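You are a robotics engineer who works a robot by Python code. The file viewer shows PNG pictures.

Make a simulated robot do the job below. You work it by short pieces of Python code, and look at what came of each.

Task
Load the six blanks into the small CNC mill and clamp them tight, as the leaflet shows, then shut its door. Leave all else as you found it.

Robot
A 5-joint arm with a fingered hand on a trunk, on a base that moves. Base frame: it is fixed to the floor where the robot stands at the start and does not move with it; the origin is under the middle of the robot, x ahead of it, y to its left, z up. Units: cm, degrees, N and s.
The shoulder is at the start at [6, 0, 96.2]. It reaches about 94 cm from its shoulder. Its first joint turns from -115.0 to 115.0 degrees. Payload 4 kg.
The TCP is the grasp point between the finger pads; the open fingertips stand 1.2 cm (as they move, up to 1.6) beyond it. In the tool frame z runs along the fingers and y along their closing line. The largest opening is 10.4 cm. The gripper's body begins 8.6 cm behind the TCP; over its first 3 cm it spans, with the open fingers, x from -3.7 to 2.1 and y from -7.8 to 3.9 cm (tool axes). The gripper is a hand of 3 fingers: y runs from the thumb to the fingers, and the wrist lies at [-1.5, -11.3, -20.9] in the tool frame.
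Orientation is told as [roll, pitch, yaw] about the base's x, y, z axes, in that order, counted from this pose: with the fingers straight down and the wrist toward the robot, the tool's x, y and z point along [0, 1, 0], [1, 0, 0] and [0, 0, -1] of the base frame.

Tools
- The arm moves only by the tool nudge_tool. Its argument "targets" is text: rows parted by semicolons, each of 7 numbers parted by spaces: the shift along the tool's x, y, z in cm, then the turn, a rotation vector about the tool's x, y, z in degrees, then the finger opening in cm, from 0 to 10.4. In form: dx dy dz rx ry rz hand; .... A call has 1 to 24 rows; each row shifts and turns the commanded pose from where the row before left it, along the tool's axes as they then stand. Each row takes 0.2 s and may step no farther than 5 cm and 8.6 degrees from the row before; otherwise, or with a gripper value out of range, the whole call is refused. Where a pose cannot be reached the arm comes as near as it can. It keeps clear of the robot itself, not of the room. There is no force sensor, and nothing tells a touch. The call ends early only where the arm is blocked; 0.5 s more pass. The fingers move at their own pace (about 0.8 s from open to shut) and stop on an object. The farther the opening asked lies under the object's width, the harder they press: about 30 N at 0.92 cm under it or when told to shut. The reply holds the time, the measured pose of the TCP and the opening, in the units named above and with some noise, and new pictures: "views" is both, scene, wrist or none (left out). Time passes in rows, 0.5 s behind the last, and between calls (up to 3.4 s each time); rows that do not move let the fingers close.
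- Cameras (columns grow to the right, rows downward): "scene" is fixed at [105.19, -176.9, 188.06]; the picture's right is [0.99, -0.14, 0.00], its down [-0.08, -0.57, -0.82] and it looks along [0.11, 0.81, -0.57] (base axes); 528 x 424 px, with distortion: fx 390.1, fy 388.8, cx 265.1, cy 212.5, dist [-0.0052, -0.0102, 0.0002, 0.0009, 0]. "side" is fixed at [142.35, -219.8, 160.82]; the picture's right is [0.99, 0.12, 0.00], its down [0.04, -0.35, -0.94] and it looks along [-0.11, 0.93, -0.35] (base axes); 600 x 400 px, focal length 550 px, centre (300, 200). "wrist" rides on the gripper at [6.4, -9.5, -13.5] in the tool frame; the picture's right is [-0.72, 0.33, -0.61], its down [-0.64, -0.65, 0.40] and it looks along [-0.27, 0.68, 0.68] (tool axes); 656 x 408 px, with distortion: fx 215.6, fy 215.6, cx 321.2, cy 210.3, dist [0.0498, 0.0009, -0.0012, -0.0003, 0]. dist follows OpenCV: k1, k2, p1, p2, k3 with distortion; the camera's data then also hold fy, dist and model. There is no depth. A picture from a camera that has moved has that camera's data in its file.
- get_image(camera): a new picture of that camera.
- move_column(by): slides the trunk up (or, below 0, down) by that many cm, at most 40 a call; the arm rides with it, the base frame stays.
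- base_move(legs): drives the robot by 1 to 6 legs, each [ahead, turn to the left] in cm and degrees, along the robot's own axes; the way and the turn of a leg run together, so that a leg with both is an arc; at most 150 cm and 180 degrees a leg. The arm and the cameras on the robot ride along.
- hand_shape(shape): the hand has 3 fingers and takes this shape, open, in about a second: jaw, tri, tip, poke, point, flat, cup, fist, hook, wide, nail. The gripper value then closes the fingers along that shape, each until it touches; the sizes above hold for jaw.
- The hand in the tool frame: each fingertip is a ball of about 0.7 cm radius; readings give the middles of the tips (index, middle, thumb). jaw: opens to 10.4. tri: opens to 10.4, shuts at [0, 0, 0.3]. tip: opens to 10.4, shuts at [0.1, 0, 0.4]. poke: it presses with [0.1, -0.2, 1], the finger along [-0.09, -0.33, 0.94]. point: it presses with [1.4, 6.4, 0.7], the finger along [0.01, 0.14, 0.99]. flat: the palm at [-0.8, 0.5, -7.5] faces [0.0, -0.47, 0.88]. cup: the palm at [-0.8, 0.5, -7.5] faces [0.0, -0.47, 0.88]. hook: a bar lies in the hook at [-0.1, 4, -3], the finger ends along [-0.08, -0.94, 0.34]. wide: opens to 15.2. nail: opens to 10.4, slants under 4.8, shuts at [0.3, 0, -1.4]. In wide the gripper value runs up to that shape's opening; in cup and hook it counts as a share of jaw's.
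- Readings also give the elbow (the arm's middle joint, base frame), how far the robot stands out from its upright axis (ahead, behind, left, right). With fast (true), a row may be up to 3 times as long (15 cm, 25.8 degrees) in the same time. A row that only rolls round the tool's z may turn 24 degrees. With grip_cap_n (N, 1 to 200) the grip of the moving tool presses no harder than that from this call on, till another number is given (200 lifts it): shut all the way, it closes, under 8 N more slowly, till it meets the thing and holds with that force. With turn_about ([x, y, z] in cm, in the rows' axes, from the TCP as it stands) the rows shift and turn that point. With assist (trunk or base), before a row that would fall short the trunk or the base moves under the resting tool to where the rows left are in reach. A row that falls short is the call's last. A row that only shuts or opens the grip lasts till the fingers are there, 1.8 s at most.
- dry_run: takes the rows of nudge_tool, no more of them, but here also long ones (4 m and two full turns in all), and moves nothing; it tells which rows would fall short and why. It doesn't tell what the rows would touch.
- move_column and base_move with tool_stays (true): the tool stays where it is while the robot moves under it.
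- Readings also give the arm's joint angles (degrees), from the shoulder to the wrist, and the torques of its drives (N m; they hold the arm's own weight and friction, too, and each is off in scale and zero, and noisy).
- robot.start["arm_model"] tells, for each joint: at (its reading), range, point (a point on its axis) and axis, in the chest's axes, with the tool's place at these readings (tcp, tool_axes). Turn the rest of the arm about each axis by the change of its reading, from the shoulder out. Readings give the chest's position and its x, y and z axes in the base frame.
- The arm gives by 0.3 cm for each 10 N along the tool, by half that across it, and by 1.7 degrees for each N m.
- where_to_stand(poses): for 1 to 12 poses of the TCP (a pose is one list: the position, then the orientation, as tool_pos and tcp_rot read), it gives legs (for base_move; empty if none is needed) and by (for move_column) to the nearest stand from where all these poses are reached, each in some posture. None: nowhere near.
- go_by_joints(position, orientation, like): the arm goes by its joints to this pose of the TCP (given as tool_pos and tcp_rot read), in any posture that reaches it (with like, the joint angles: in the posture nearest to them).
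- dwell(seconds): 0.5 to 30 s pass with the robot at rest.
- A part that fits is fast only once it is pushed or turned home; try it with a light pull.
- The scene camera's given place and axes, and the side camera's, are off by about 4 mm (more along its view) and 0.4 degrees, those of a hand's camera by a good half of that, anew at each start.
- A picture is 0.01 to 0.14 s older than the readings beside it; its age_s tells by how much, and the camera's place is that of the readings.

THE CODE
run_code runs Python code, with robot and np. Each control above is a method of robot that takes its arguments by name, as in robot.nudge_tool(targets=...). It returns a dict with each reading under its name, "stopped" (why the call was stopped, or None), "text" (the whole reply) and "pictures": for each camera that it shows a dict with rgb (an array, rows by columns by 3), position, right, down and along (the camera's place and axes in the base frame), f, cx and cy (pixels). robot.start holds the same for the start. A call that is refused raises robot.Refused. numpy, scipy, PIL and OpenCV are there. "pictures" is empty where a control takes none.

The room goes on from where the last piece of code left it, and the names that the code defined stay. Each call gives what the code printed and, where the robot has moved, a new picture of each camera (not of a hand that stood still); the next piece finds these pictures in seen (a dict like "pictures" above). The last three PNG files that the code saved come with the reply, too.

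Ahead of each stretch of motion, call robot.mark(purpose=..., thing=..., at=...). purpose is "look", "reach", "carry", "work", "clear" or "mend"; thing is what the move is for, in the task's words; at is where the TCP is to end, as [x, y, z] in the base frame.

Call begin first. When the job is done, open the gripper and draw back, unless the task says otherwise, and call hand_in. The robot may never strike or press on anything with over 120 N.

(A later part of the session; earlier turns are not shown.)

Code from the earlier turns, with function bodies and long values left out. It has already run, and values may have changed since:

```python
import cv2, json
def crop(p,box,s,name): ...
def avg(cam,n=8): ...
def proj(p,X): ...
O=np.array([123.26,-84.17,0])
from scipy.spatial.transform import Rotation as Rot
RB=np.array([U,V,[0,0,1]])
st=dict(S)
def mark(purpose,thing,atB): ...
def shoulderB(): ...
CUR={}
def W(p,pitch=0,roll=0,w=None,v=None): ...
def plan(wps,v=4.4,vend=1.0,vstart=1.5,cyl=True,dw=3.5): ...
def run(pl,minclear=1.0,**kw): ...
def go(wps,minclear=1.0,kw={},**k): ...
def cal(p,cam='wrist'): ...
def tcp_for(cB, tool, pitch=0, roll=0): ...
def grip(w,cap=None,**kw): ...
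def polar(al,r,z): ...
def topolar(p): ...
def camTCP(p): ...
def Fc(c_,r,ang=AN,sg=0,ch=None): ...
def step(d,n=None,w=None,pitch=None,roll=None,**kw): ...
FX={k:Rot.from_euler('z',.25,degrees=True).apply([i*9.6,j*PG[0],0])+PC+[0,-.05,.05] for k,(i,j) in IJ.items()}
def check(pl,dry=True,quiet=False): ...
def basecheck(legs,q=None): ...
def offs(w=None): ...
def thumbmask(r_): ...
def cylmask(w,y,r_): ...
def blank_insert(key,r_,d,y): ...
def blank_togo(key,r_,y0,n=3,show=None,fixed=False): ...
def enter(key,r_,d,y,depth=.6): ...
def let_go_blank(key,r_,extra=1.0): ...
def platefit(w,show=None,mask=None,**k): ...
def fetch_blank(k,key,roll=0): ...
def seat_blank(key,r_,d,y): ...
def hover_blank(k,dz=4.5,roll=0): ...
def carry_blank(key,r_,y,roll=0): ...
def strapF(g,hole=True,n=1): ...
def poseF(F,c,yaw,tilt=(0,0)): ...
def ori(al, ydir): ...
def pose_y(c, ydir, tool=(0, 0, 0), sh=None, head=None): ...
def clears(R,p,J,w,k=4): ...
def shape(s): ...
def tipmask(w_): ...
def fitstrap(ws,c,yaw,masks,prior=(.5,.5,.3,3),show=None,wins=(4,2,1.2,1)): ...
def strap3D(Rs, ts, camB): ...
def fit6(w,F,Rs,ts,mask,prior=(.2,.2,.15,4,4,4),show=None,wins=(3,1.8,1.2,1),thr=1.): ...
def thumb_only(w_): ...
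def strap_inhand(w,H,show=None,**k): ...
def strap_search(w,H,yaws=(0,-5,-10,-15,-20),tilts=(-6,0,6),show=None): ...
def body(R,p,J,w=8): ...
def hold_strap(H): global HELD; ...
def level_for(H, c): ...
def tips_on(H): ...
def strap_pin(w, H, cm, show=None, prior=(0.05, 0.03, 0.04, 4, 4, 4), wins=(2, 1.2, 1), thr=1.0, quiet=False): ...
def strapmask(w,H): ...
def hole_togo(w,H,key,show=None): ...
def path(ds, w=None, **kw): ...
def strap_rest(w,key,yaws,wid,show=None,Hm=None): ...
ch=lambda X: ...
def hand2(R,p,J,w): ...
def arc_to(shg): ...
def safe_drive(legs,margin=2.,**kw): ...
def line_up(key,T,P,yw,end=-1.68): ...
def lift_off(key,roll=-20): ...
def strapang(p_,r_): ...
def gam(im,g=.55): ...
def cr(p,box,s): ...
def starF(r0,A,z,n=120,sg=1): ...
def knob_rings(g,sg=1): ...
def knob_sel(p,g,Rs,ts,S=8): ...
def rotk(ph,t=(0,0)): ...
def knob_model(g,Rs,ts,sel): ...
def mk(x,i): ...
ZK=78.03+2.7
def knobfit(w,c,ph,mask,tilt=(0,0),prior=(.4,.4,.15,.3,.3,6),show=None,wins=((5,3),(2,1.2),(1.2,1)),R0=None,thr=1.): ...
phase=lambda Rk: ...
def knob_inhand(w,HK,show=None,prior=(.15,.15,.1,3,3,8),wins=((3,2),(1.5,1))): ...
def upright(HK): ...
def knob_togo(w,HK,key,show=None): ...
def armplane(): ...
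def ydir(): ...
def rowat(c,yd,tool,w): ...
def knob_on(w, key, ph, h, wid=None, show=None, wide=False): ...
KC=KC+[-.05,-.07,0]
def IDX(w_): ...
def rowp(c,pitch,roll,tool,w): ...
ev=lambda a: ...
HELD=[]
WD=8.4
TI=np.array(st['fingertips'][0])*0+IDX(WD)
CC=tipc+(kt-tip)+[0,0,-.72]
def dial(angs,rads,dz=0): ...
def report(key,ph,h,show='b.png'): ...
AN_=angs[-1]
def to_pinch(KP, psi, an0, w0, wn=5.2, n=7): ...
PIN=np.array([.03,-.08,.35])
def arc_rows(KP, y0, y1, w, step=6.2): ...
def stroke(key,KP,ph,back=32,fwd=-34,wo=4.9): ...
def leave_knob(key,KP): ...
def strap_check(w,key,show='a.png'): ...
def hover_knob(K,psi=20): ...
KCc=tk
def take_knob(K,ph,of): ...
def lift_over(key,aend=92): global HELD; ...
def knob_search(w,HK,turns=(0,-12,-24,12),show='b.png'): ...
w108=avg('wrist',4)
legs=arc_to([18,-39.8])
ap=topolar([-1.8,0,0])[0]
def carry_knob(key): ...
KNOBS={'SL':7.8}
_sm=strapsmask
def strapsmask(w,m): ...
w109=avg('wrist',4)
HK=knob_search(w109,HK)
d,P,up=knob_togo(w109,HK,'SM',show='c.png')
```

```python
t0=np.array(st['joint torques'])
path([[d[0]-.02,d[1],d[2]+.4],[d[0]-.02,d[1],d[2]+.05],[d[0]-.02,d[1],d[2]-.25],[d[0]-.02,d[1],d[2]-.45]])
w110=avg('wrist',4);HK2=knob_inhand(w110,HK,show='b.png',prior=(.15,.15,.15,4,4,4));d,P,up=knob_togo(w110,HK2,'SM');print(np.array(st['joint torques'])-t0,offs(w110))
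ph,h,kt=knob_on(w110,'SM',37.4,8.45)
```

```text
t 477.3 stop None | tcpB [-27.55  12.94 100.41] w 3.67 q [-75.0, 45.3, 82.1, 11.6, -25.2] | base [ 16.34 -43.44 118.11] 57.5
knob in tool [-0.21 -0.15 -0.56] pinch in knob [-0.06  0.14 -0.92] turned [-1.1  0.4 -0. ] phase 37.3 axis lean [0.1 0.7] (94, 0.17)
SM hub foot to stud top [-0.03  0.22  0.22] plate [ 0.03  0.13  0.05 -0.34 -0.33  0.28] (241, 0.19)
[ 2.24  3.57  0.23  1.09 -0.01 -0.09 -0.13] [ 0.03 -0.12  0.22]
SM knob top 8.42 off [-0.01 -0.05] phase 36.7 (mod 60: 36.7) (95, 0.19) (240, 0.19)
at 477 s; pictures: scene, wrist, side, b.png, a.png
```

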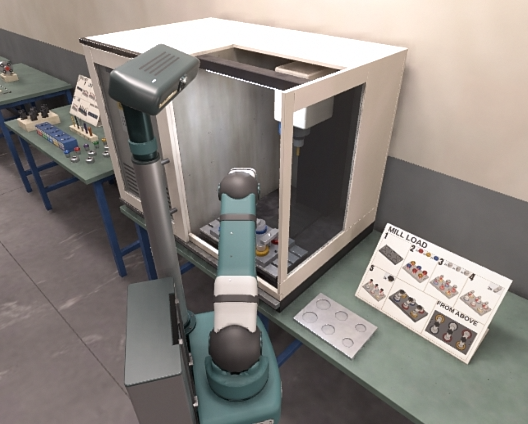

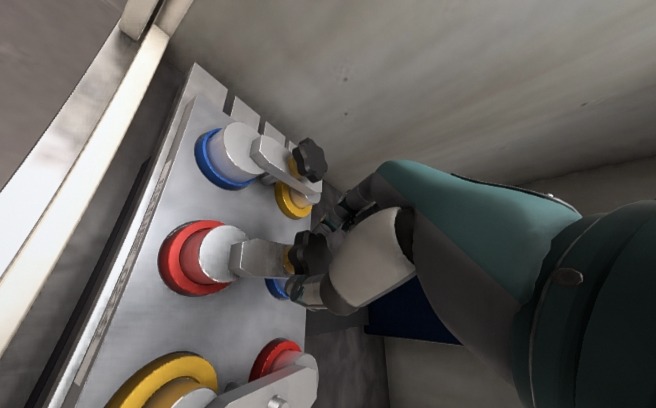

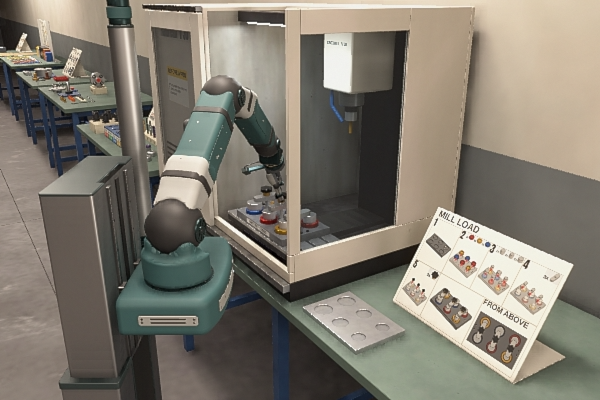

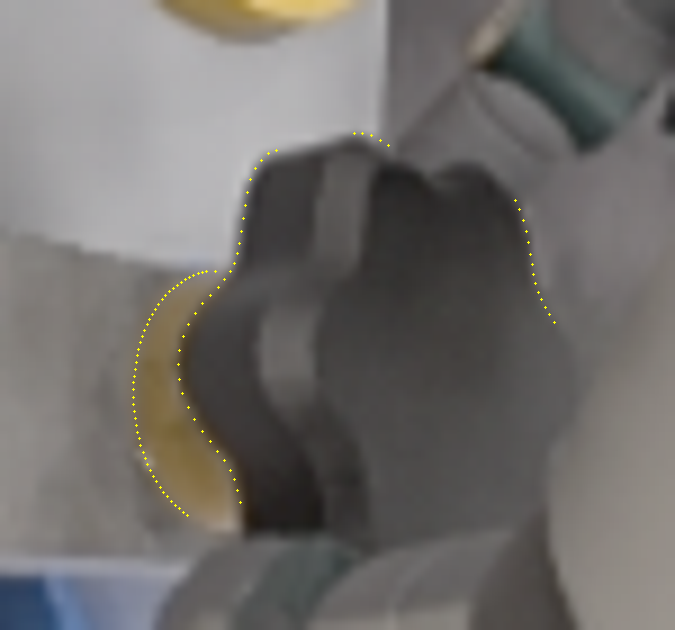

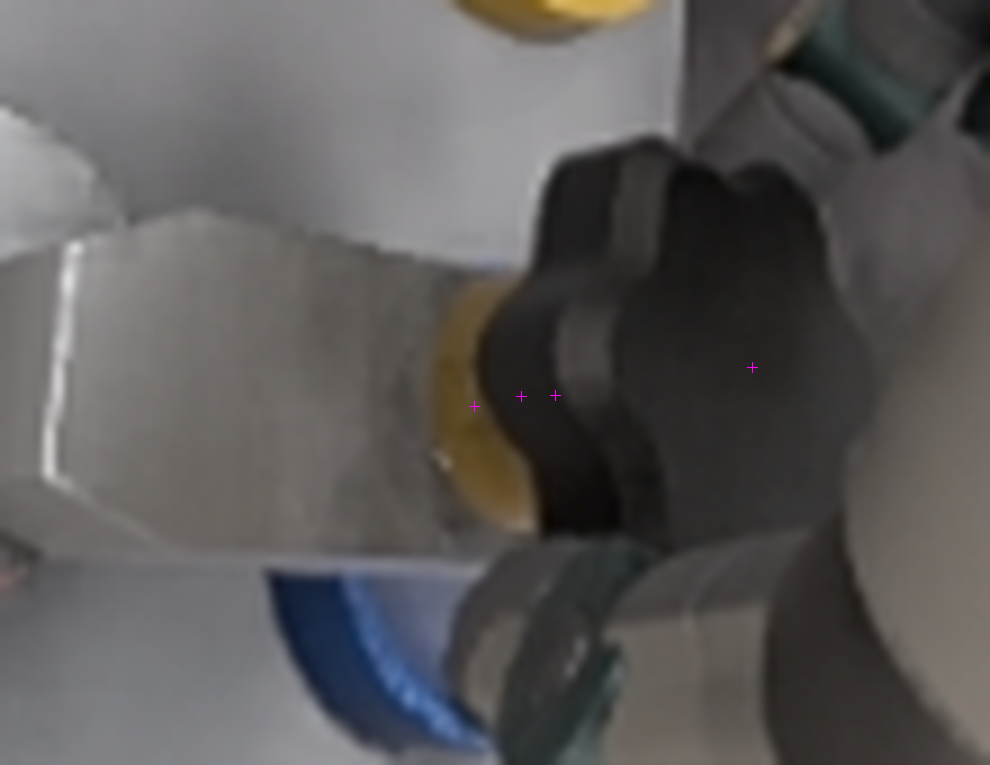

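```python
def start_thread(key,ph,turn=45):
    global KC
    KC=CUR['p']+CUR['R']@PIN+[-.04,-.14,.06];y0=ydir();mark('work','star knob',CUR['p']);run(arc_rows(KC,y0,y0-turn,CUR['w']),minclear=1)
    w=avg('wrist',4);print(st['joint torques'],offs(w));R,pa=camTCP(w)
    knob_inhand(w,(R.T@rotk(ph-turn),PIN+R.T@[0,0,.8]),show='b.png',prior=(.2,.2,.2,8,8,10),wins=((5,3),(2,1.2),(1.2,1)));return knob_on(w,key,ph-turn,8.42)
def to_dial(key,ph):
    global CC,t0,AN_
    KN=KC+[0,0,.2];pi0,ro0=CUR['pitch'],CUR['roll'];an=ydir();pl=[rowp(KN,pi0,ro0,PIN,5.0)];c0=pl[0]['p']+pl[0]['R']@IDX(5.0);c1=KN+3.25*ev(an);n=max(3,int(np.ceil(abs(ro0)/7.3)))
    for f in np.linspace(0,1,n+1)[1:]: w_=5+(WD-5)*f;pl.append(rowp(c0+(c1-c0)*f,pi0*(1-f)**2,ro0*(1-f),IDX(w_),w_))
    mark('work','star knob',pl[-1]['p']);run(pl,minclear=1)
    w=avg('wrist',4);ph,h,kt=knob_on(w,key,ph,8.4,show='b.png');R,pa=camTCP(w);tip=pa+R@np.array(st['fingertips'][0]);CC=CUR['p']+CUR['R']@TI+(kt-tip)+[0,0,-.72];t0=np.array(st['joint torques']);AN_=an;print('CC',CC,'index vs top',tip-kt,an);return ph,h
ph,h,kt=start_thread('SM',ph)
assert h<8.55
ph,h=to_dial('SM',ph)
```

```text
t 479.3 stop None | tcpB [-27.29  12.97 100.33] w 3.62 q [-72.2, 44.4, 85.6, 9.1, 28.7] | base [ 16.34 -43.44 118.11] 57.5
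[0.98, -21.47, -0.88, -4.58, 0.06, 0.1, -0.03] [ 0.16 -0.04  0.14]
knob in tool [ 0.26 -0.   -0.21] pinch in knob [ 0.04 -0.03 -0.57] turned [2.8 1.4 0.8] phase -7.4 axis lean [ 1. -3.] (56, 0.09)
SM knob top 8.31 off [ 0.02 -0.02] phase -6.3 (mod 60: 53.7) (55, 0.1) (183, 0.22)
t 480.7 stop None | tcpB [-25.47  12.32 100.61] w 8.57 q [-72.7, 43.3, 84.2, 15.7, 0.1] | base [ 16.34 -43.44 118.1 ] 57.5
SM knob top 8.43 off [-0.04 -0.03] phase -11.8 (mod 60: 48.2) (139, 0.19) (244, 0.12)
CC [-27.28  12.97 100.05] index vs top [-1.28  3.15 -0.65] 107.22475064239924
at 481 s; pictures: scene, wrist, side, b.png
```

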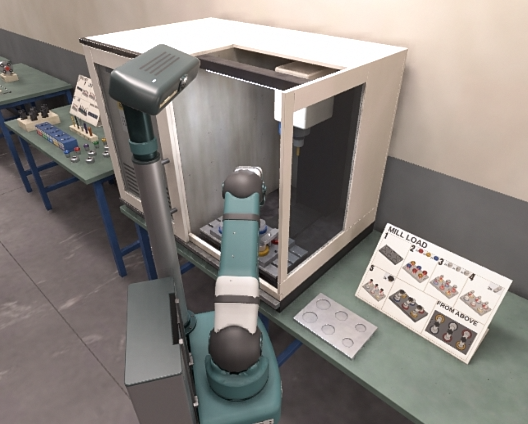

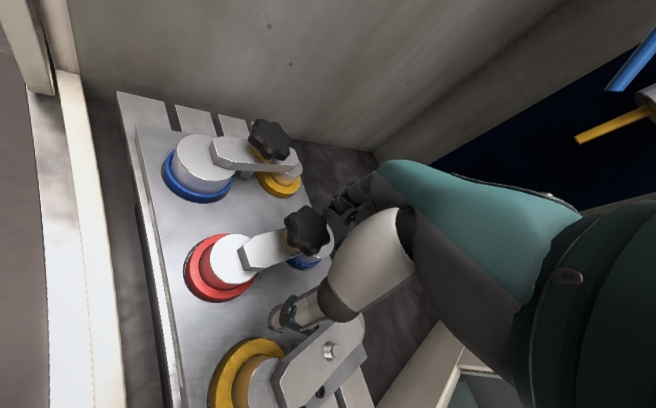

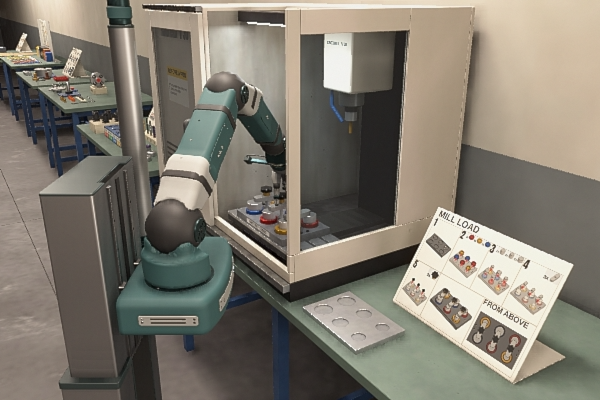

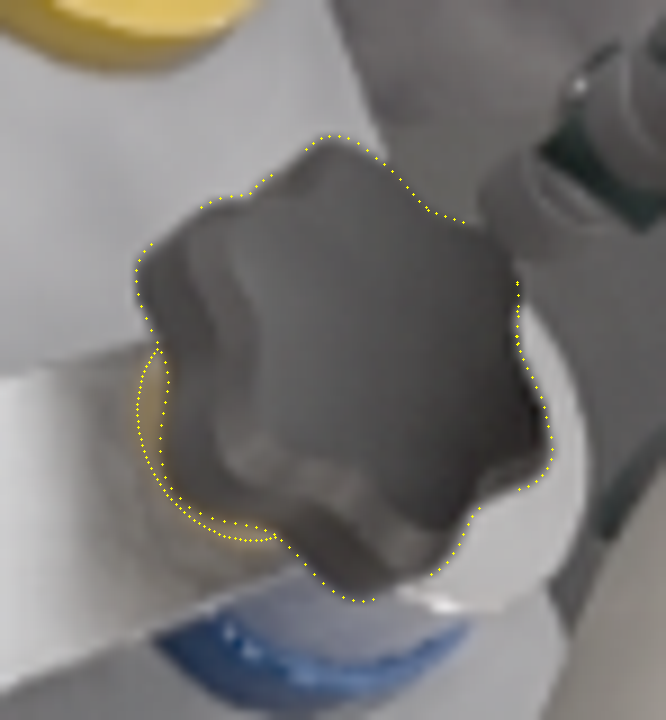

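```python
CC[0]-=.1
angs=AN_-np.cumsum([8,20]+[34]*21+[22]);AN_=angs[-1]
pl=dial(angs,np.r_[2.75,2.35,[2.3]*22],np.linspace(0,-.25,24));print(check(pl));run(pl,minclear=1)
ph2,h2,kt,w111=report('SM',ph,8.2)
```

```text
24 rows; q [-76.  36.  86.   9.   0.] [-72.  42.  98.  14.   0.] ok clear 3.2 ('right wall', 'fore', 13) every row is in reach
(True, np.float64(3.214198388671586))
t 486.0 stop None | tcpB [-23.2   11.27 100.47] w 8.52 q [-71.8, 40.1, 90.4, 12.4, 0.1] | base [ 16.34 -43.44 118.1 ] 57.5
SM knob top 8.22 off [-0.03 -0.06] phase 36.5 (mod 60: 36.5) (142, 0.19) (294, 0.19)
cmd angle 63.22475064239927 index at 62 deg, r 2.69, depth -0.56 [-0.25, 5.13, 0.37] torq [-1.14  1.5  -0.06  2.04]
at 486 s; pictures: scene, wrist, side, b.png, c.png
```

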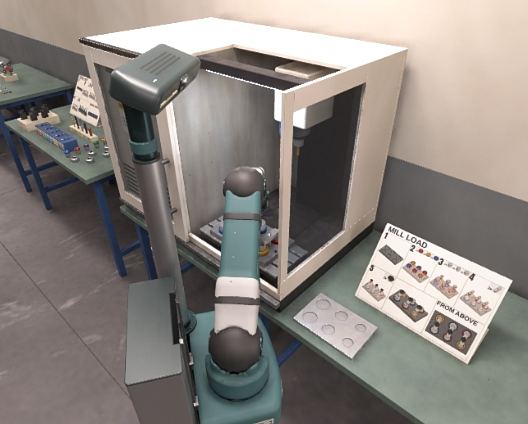

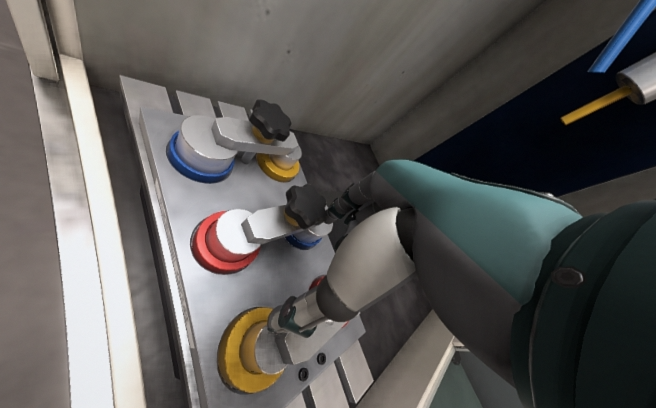

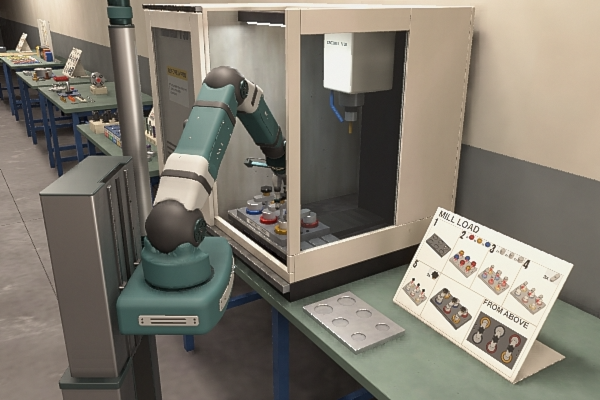

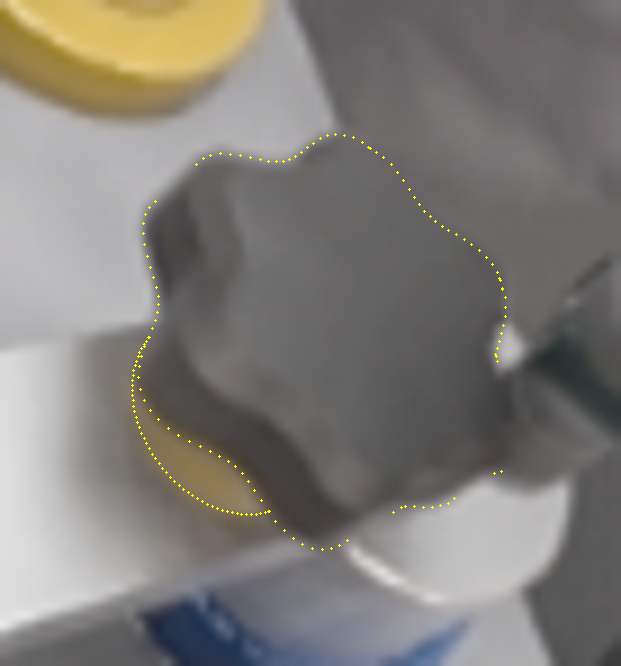

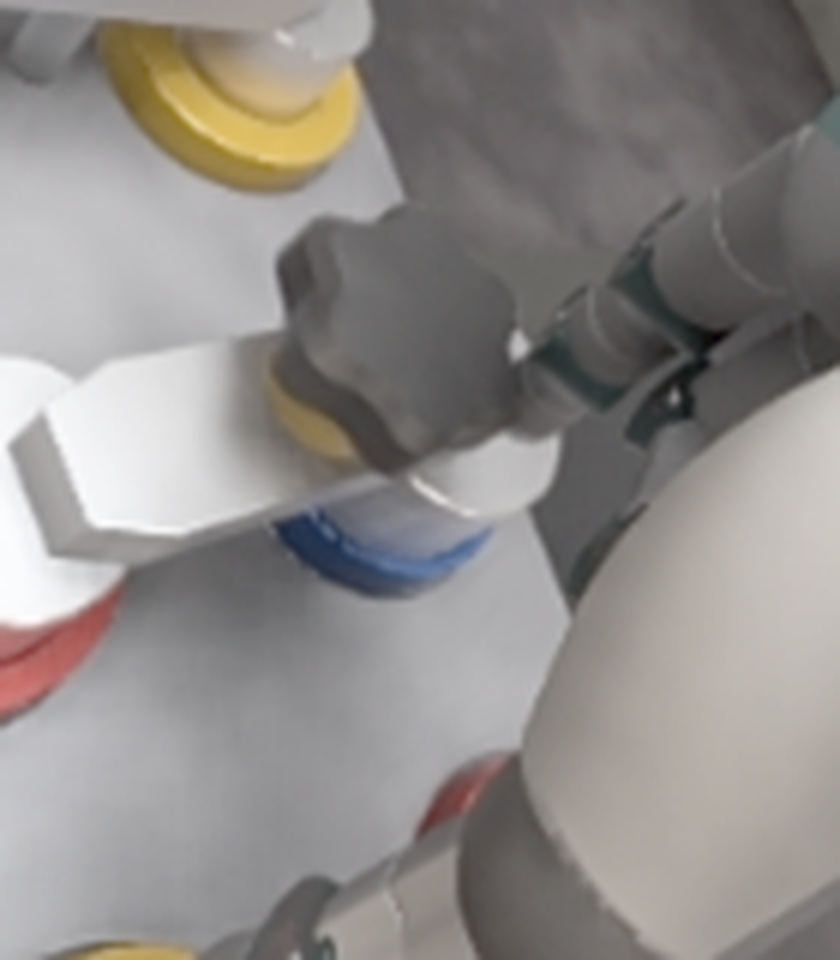

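```python
angs=AN_-np.cumsum([19]+[31]*22+[19]);AN_=angs[-1]
run(dial(angs,2.27,np.linspace(-.36,-.58,24)),minclear=1)
ph2,h2,kt,w112=report('SM',ph2,8.0)
n=int(round((h2-7.86)/.105*360/31))+1;print(n)
if h2>7.9:
    tot=38+31*(n-2);tot+=(AN_-tot-75)%360 if (AN_-tot-75)%360<200 else (AN_-tot-75)%360-360;n=int(np.ceil((tot-38)/31))+2;print(tot,n)
    angs=AN_-np.cumsum([19]+[(tot-38)/(n-2)]*(n-2)+[19]);AN_=angs[-1]
    run(dial(angs,2.27,np.linspace(-.6,-.72,n)),minclear=1);ph3,h3,kt,w113=report('SM',ph2,7.87)
```

```text
t 491.6 stop None | tcpB [-23.13  11.38  99.89] w 8.41 q [-71.8, 40.6, 90.6, 11.6, 0.0] | base [ 16.34 -43.44 118.1 ] 57.5
SM knob top 7.99 off [-0.05 -0.04] phase 89.9 (mod 60: 29.9) (140, 0.2) (289, 0.19)
cmd angle 63.22475064239916 index at 59 deg, r 2.68, depth -0.83 [-0.22, 4.99, 0.37] torq [-1.67  1.67 -0.04  2.  ]
15
348.22475064239916 13
t 495.1 stop None | tcpB [-23.53  11.57  99.65] w 8.33 q [-72.0, 41.5, 89.1, 12.4, 0.0] | base [ 16.34 -43.44 118.1 ] 57.5
SM knob top 7.93 off [-0.02 -0.07] phase 113.0 (mod 60: 53.0) (147, 0.18) (274, 0.18)
cmd angle 75.0 index at 73 deg, r 2.53, depth -0.81 [-0.14, 5.0, 0.23] torq [-1.08  1.54  0.11  1.35]
at 495 s; pictures: scene, wrist, side, b.png, c.png
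```

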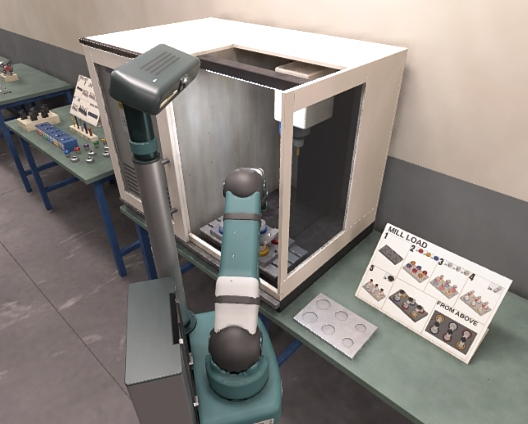

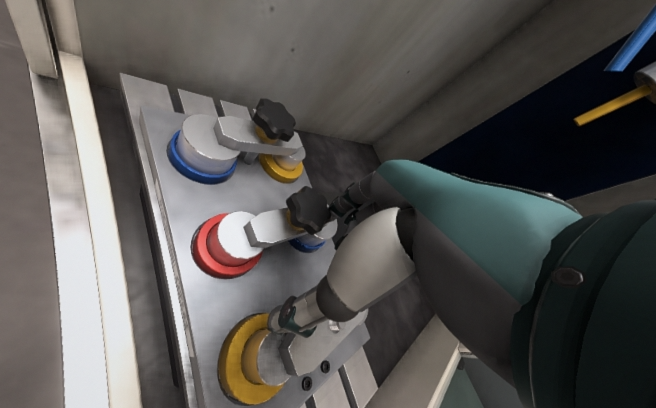

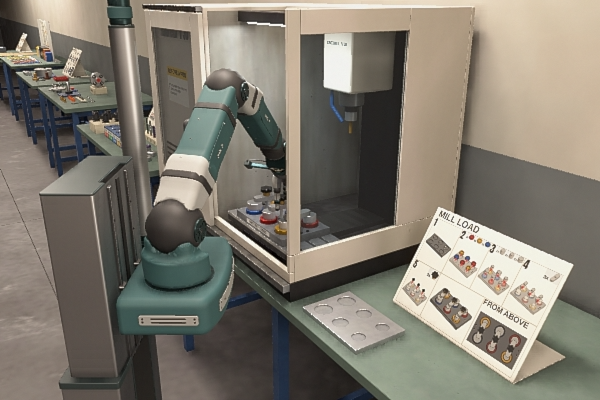

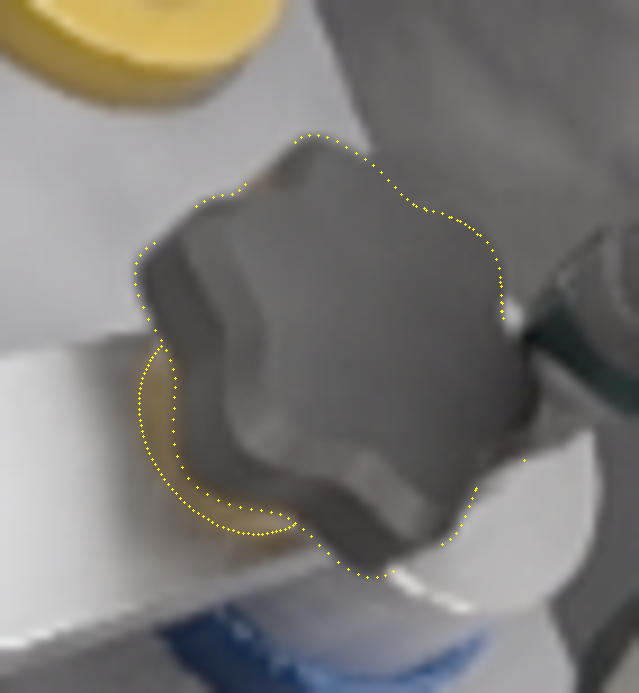

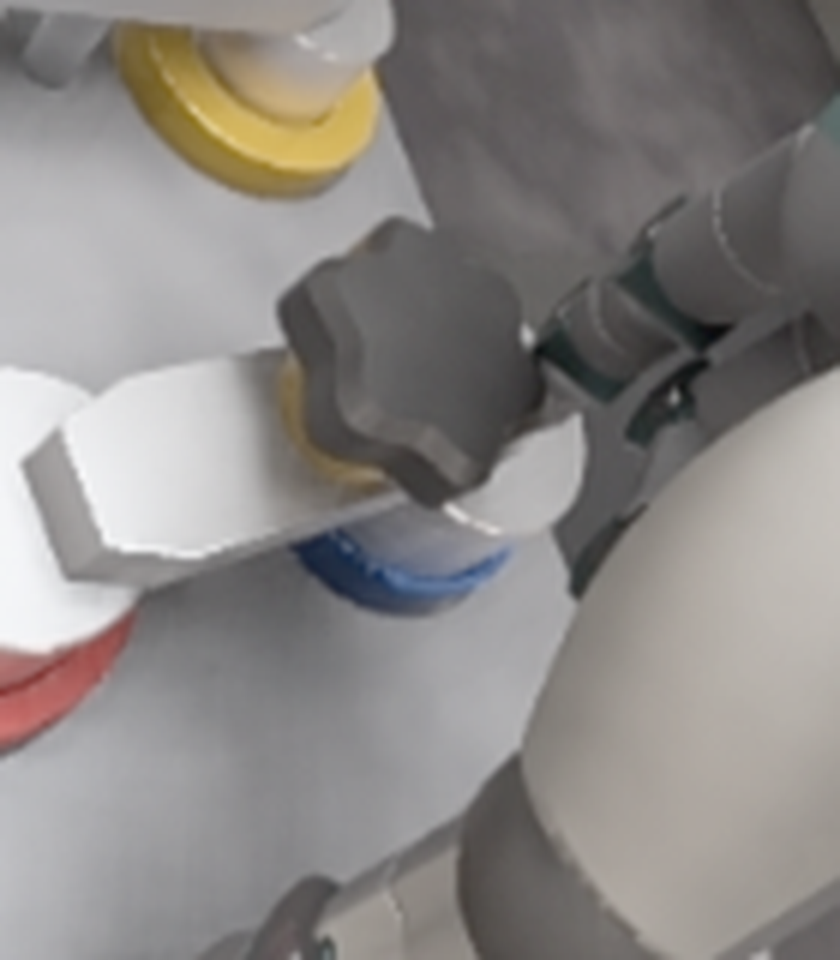

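```python
tot=360-30;n=12;angs=AN_-np.cumsum([19]+[(tot-38)/(n-2)]*(n-2)+[19]);AN_=angs[-1]
run(dial(angs,2.27,np.linspace(-.68,-.7,n)),minclear=1);ph4,h4,kt,w114=report('SM',ph3,7.87)
```

```text
t 498.0 stop None | tcpB [-24.89  11.56  99.93] w 8.42 q [-72.8, 42.6, 86.9, 13.5, -0.2] | base [ 16.34 -43.44 118.1 ] 57.5
SM knob top 7.82 off [-0.03 -0.02] phase 128.7 (mod 60: 8.7) (131, 0.19) (256, 0.12)
cmd angle 105.0 index at 109 deg, r 2.52, depth -0.74 [0.07, 5.17, 0.33] torq [-0.21  1.56 -0.07  1.36]
at 498 s; pictures: scene, wrist, side, b.png, c.png
```

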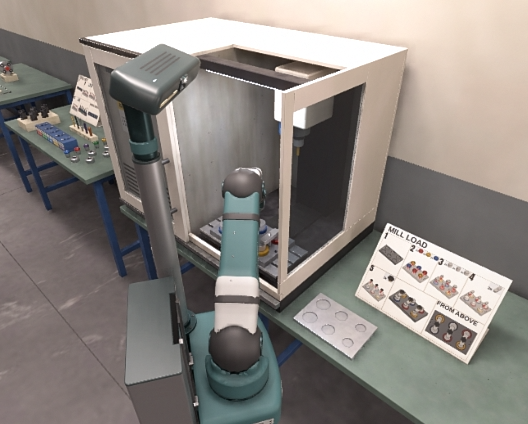

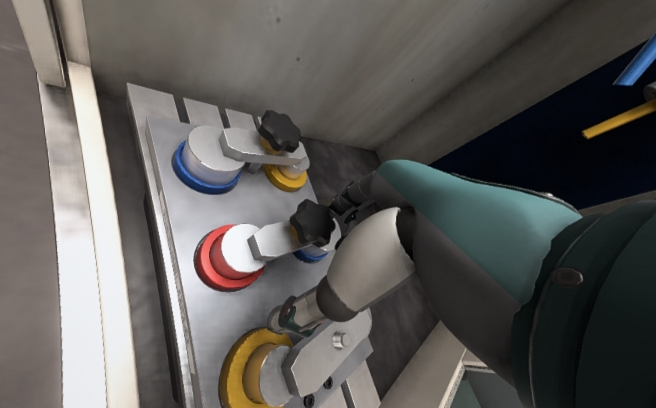

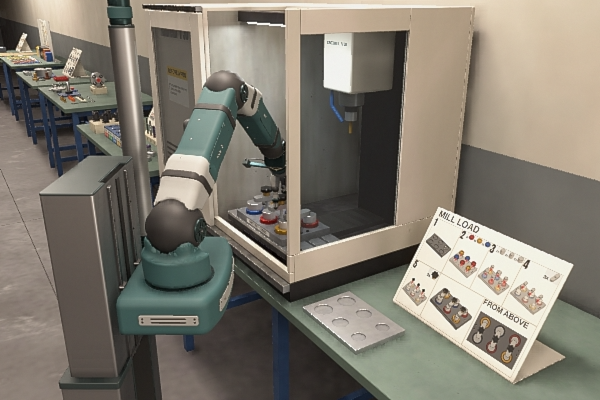

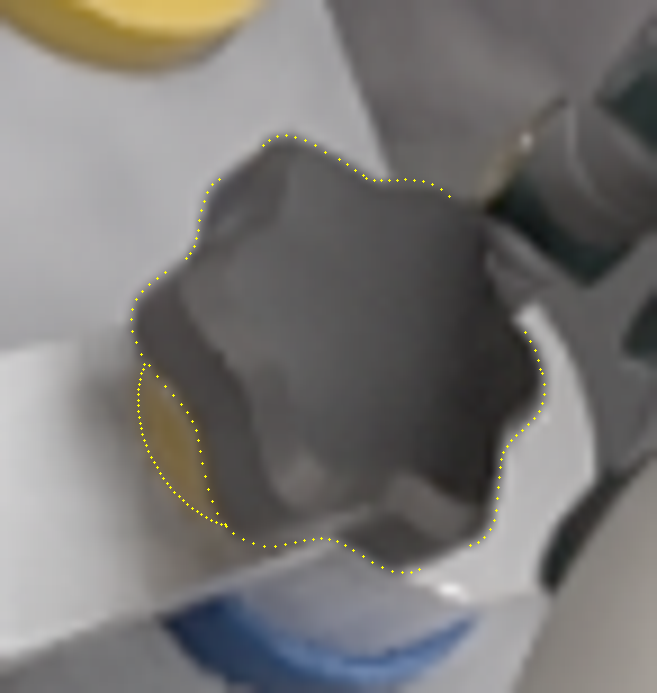

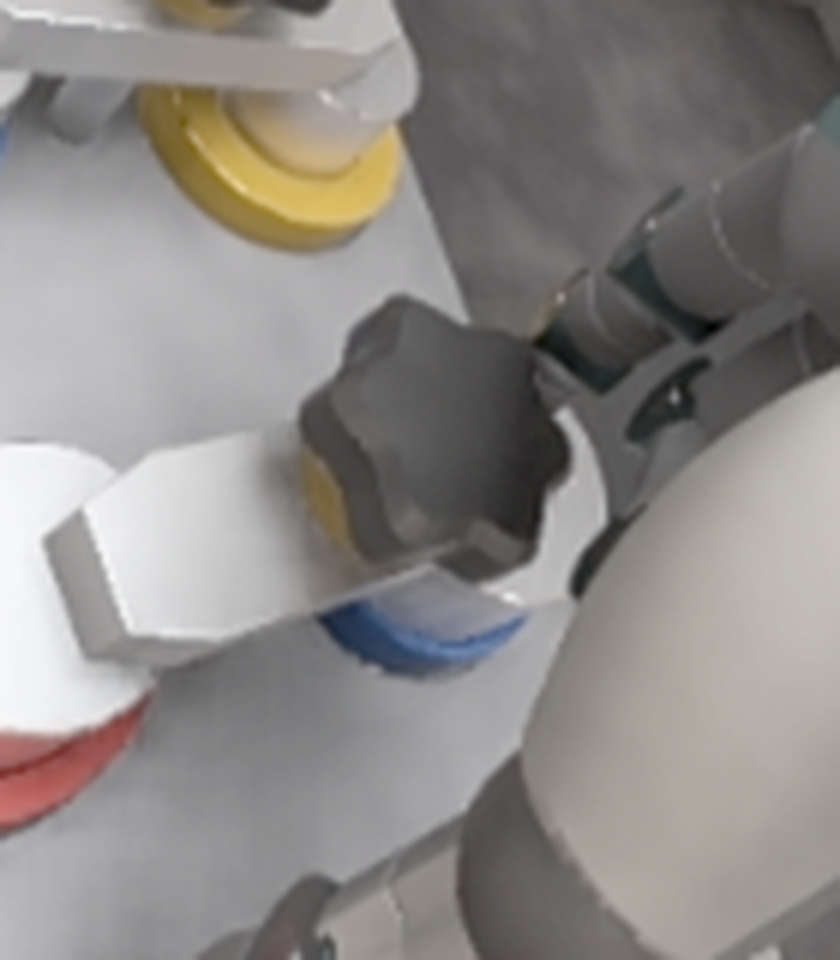

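```python
import inspect
KP=np.r_[CC[:2],CC[2]-.62]
mark('work','star knob',KP)
pl=to_pinch(KP,32,AN_%360,WD); run(pl,minclear=1)
w=avg('wrist',4);ph5,h,kt=knob_on(w,'SM',ph4,7.85,show='b.png');R,pa=camTCP(w)
print('pinch err',pa+R@PIN-(kt-[0,0,.7]),st['joint torques'],st['fingertips'])
crop(gam(w['rgb']),(200,190,400,380),5,'c.png')
```

```text
t 500.1 stop None | tcpB [-27.38  12.93  99.85] w 5.02 q [-75.7, 44.7, 85.5, 6.5, -37.8] | base [ 16.34 -43.44 118.1 ] 57.5
SM knob top 7.84 off [ 0.02 -0.07] phase 127.9 (mod 60: 7.9) (129, 0.21) (275, 0.18)
pinch err [ 0.16 -0.13 -0.07] [-0.12, -23.98, -0.88, -7.29, 0.06, -0.68, 0.16] [[0.01, 3.06, 0.42], [-0.89, -0.37, -4.62], [0.0, -3.31, 0.31]]
at 500 s; pictures: scene, wrist, side, b.png, c.png
```

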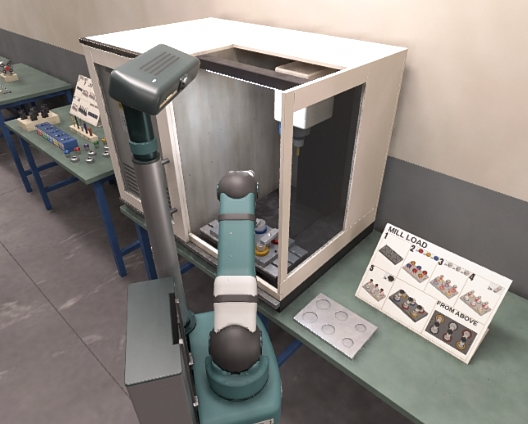

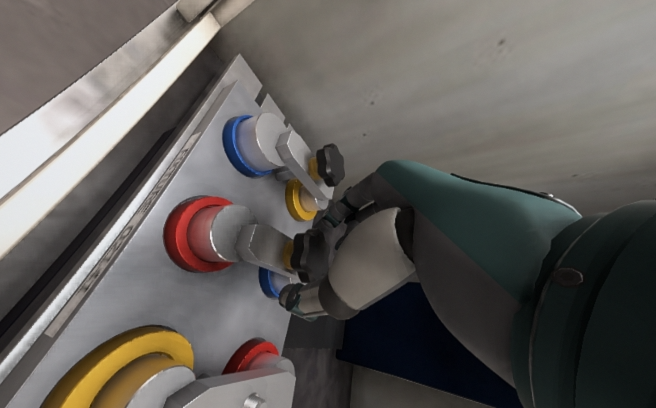

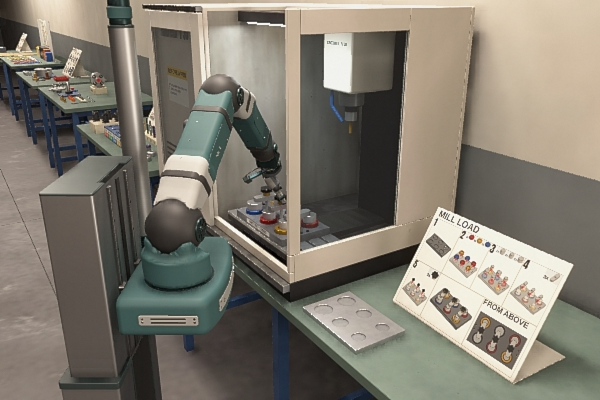

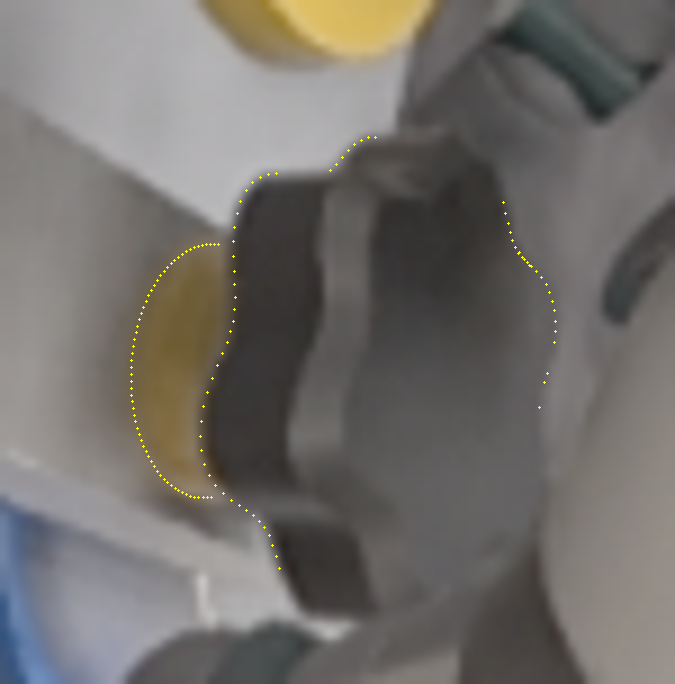

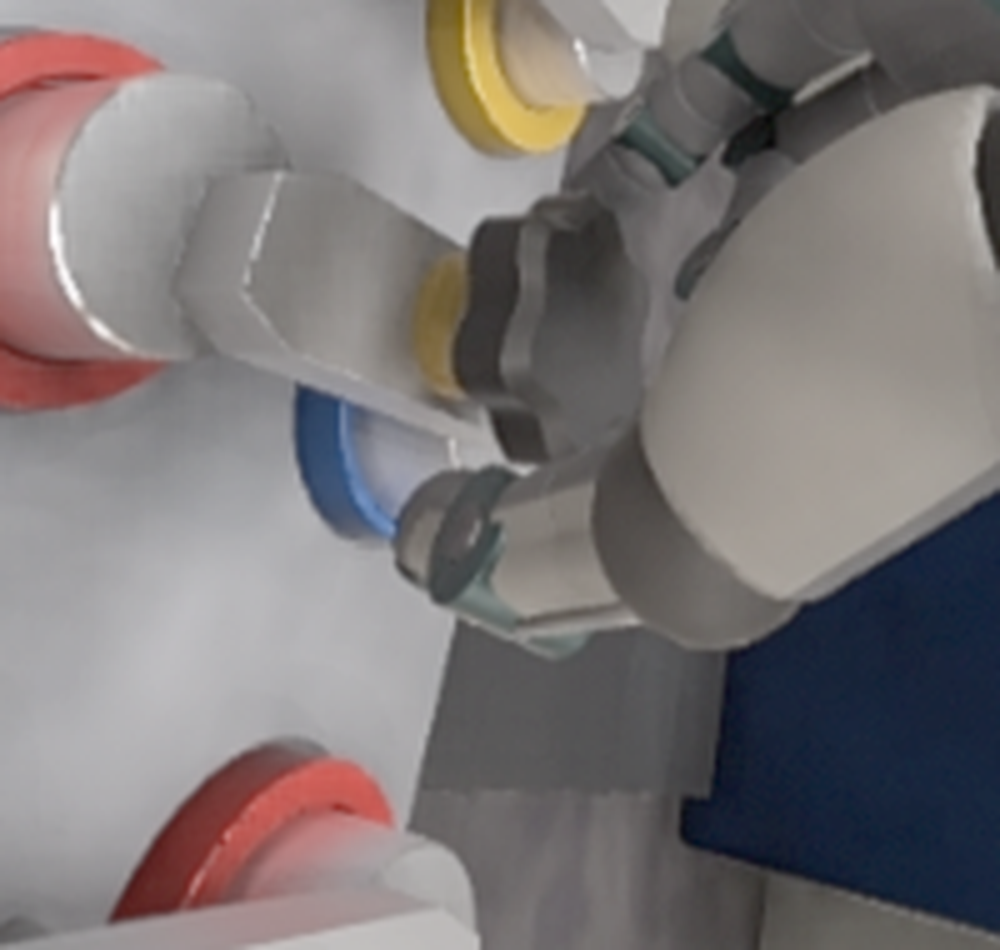

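```python
AL=topolar(KP)[0];KP=KP+[-.1,.08,.03];y=ydir();print(AL,y)
run([rowat(KP,y,PIN,4.6)],minclear=1)
grip(2.2,30);tq=st['joint torques']
run(arc_rows(KP,y,AL-34,2.2),minclear=1);print(tq,'->',st['joint torques'],st['fingertips'])
w=avg('wrist',4);ph6,h,kt=knob_on(w,'SM',ph5-55,7.82,show='b.png',wide=True);print('turned mod 60',(ph5-ph6)%60)
R,pa=camTCP(w);print('pinch err',pa+R@PIN-(kt-[0,0,.7]));crop(gam(w['rgb']),(200,190,400,380),5,'c.png')
```

```text
132.2779958943121 162.25633588286112
t 500.7 stop None | tcpB [-27.5   13.04  99.85] w 4.72 q [-75.7, 44.9, 85.2, 6.6, -37.7] | base [ 16.34 -43.44 118.1 ] 57.5
t 501.8 stop None | tcpB [-27.43  13.2   99.75] w 3.24 q [-75.6, 44.8, 85.3, 6.3, -37.5] | base [ 16.34 -43.44 118.09] 57.5
tips [[0.17, 2.45, 0.47], [-0.95, -0.39, -5.24], [0.13, -2.28, 0.27]]
t 504.5 stop None | tcpB [-27.46  13.19  99.78] w 2.95 q [-72.0, 44.0, 90.1, 1.6, 39.9] | base [ 16.34 -43.44 118.1 ] 57.5
[-0.55, -24.89, -0.73, -6.09, 0.05, -0.46, 0.06] -> [-1.09, -24.14, -0.7, -6.7, 0.06, -0.69, 0.49] [[-0.03, 2.45, 0.43], [-0.87, -0.34, -5.81], [-0.42, -2.4, 0.29]]
SM knob top 7.89 off [ 0.02 -0.02] phase 79.2 (mod 60: 19.2) (55, 0.1) (174, 0.19)
turned mod 60 48.741367056216404
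pinch err [-0.   -0.13  0.03]
at 504 s; pictures: scene, wrist, side, b.png, c.png
```

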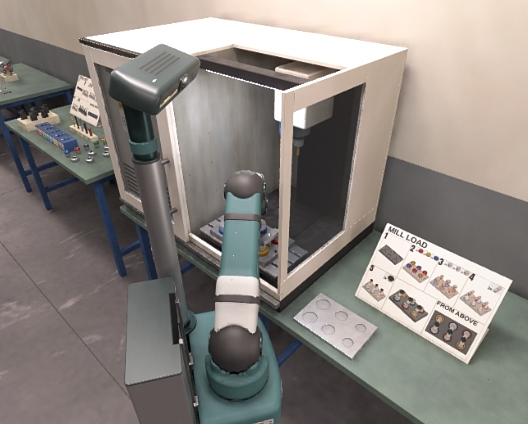

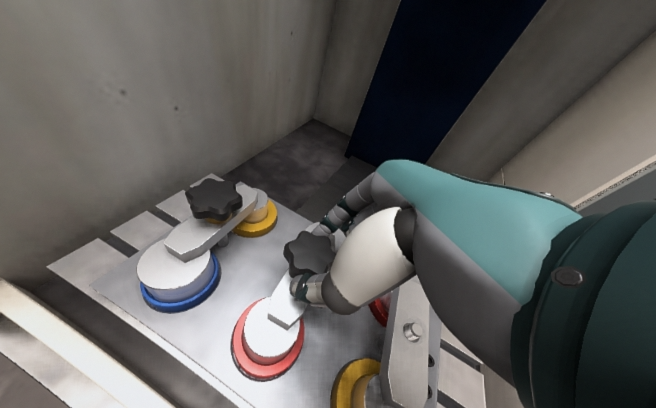

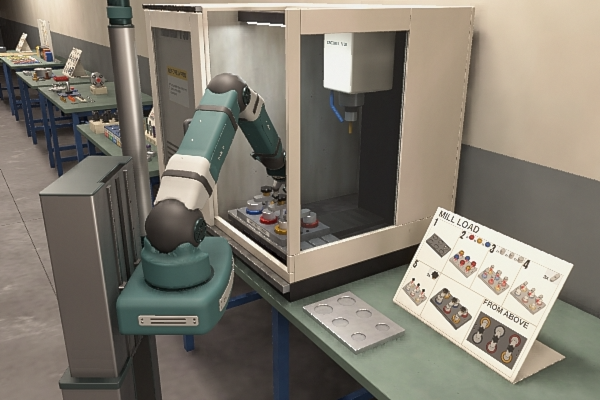

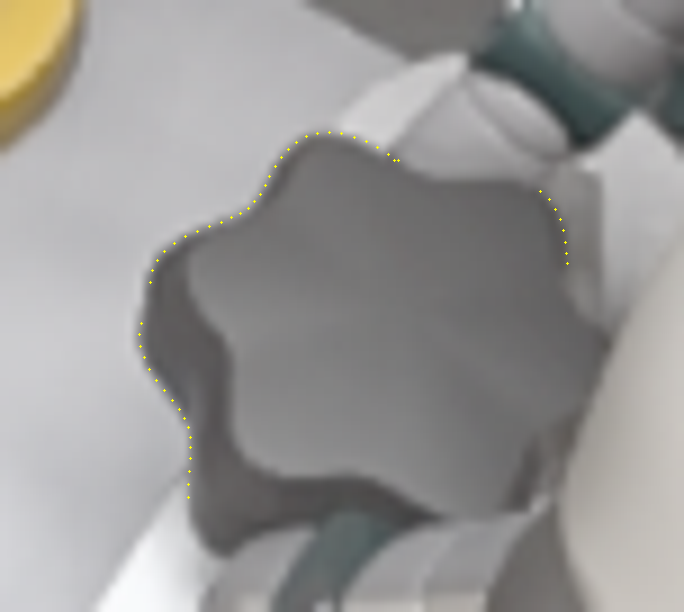

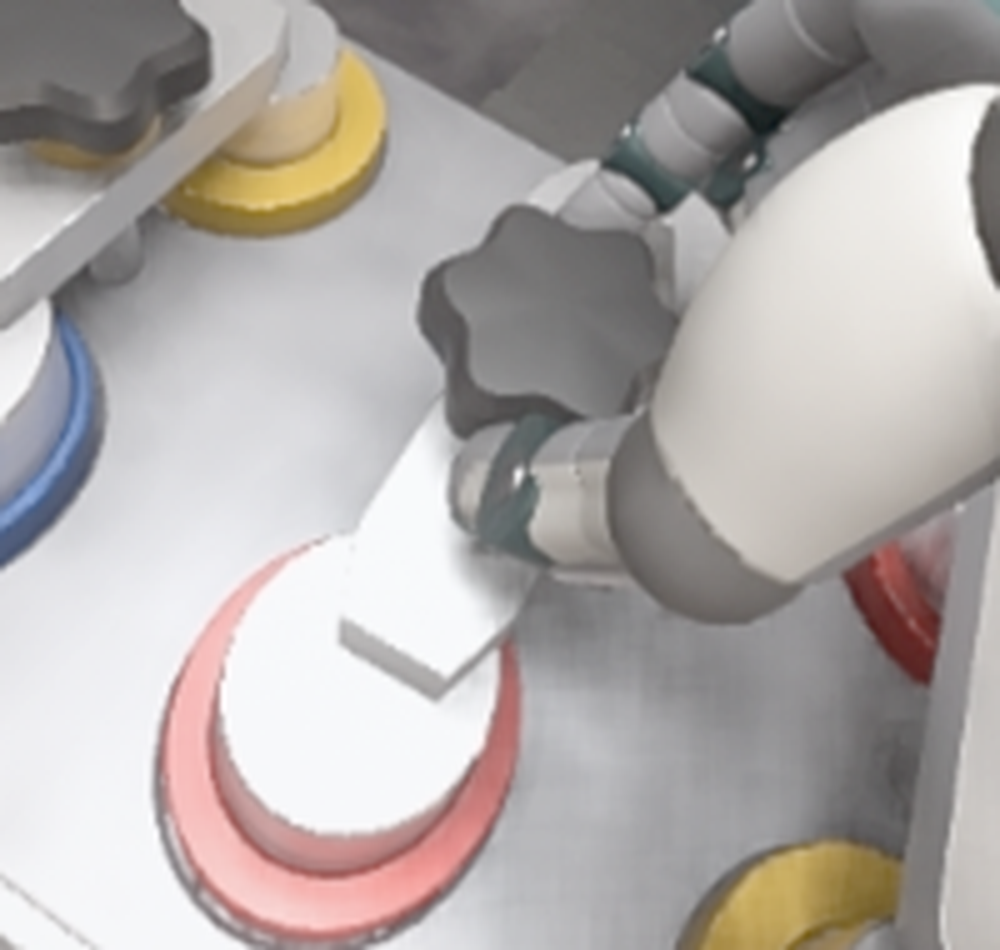

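```python
ph7,w=stroke('SM',KP,ph6)
```

```text
t 508.3 stop None | tcpB [-27.63  12.98  99.9 ] w 4.86 q [-75.9, 44.5, 86.5, 4.3, -40.1] | base [ 16.34 -43.44 118.1 ] 57.5
SM knob top 7.80 off [ 0.03 -0.04] phase 77.8 (mod 60: 17.8) (132, 0.3) (288, 0.2)
t 509.4 stop None | tcpB [-27.66  12.9   99.76] w 2.85 q [-75.9, 44.5, 86.5, 4.3, -40.1] | base [ 16.34 -43.44 118.1 ] 57.5
tips [[-0.11, 2.3, 0.37], [-0.88, -0.31, -5.23], [-0.06, -2.49, 0.33]]
t 512.3 stop None | tcpB [-28.17  13.04  99.82] w 2.69 q [-72.3, 44.2, 89.8, 1.0, 40.0] | base [ 16.34 -43.44 118.01] 57.6
wrist torque 0.16 -> [5.05, -22.59, -0.65, -2.97, 0.06, 0.85, 0.17] [[-0.02, 2.14, 0.4], [-0.97, -0.14, -5.94], [1.1, -1.87, 0.21]]
SM knob top 7.83 off [ 0.04 -0.  ] phase 39.7 (mod 60: 39.7) (41, 0.1) (128, 0.15)
turned (mod 60) 38.12141987471773
at 512 s; pictures: scene, wrist, side, b.png, c.png
```

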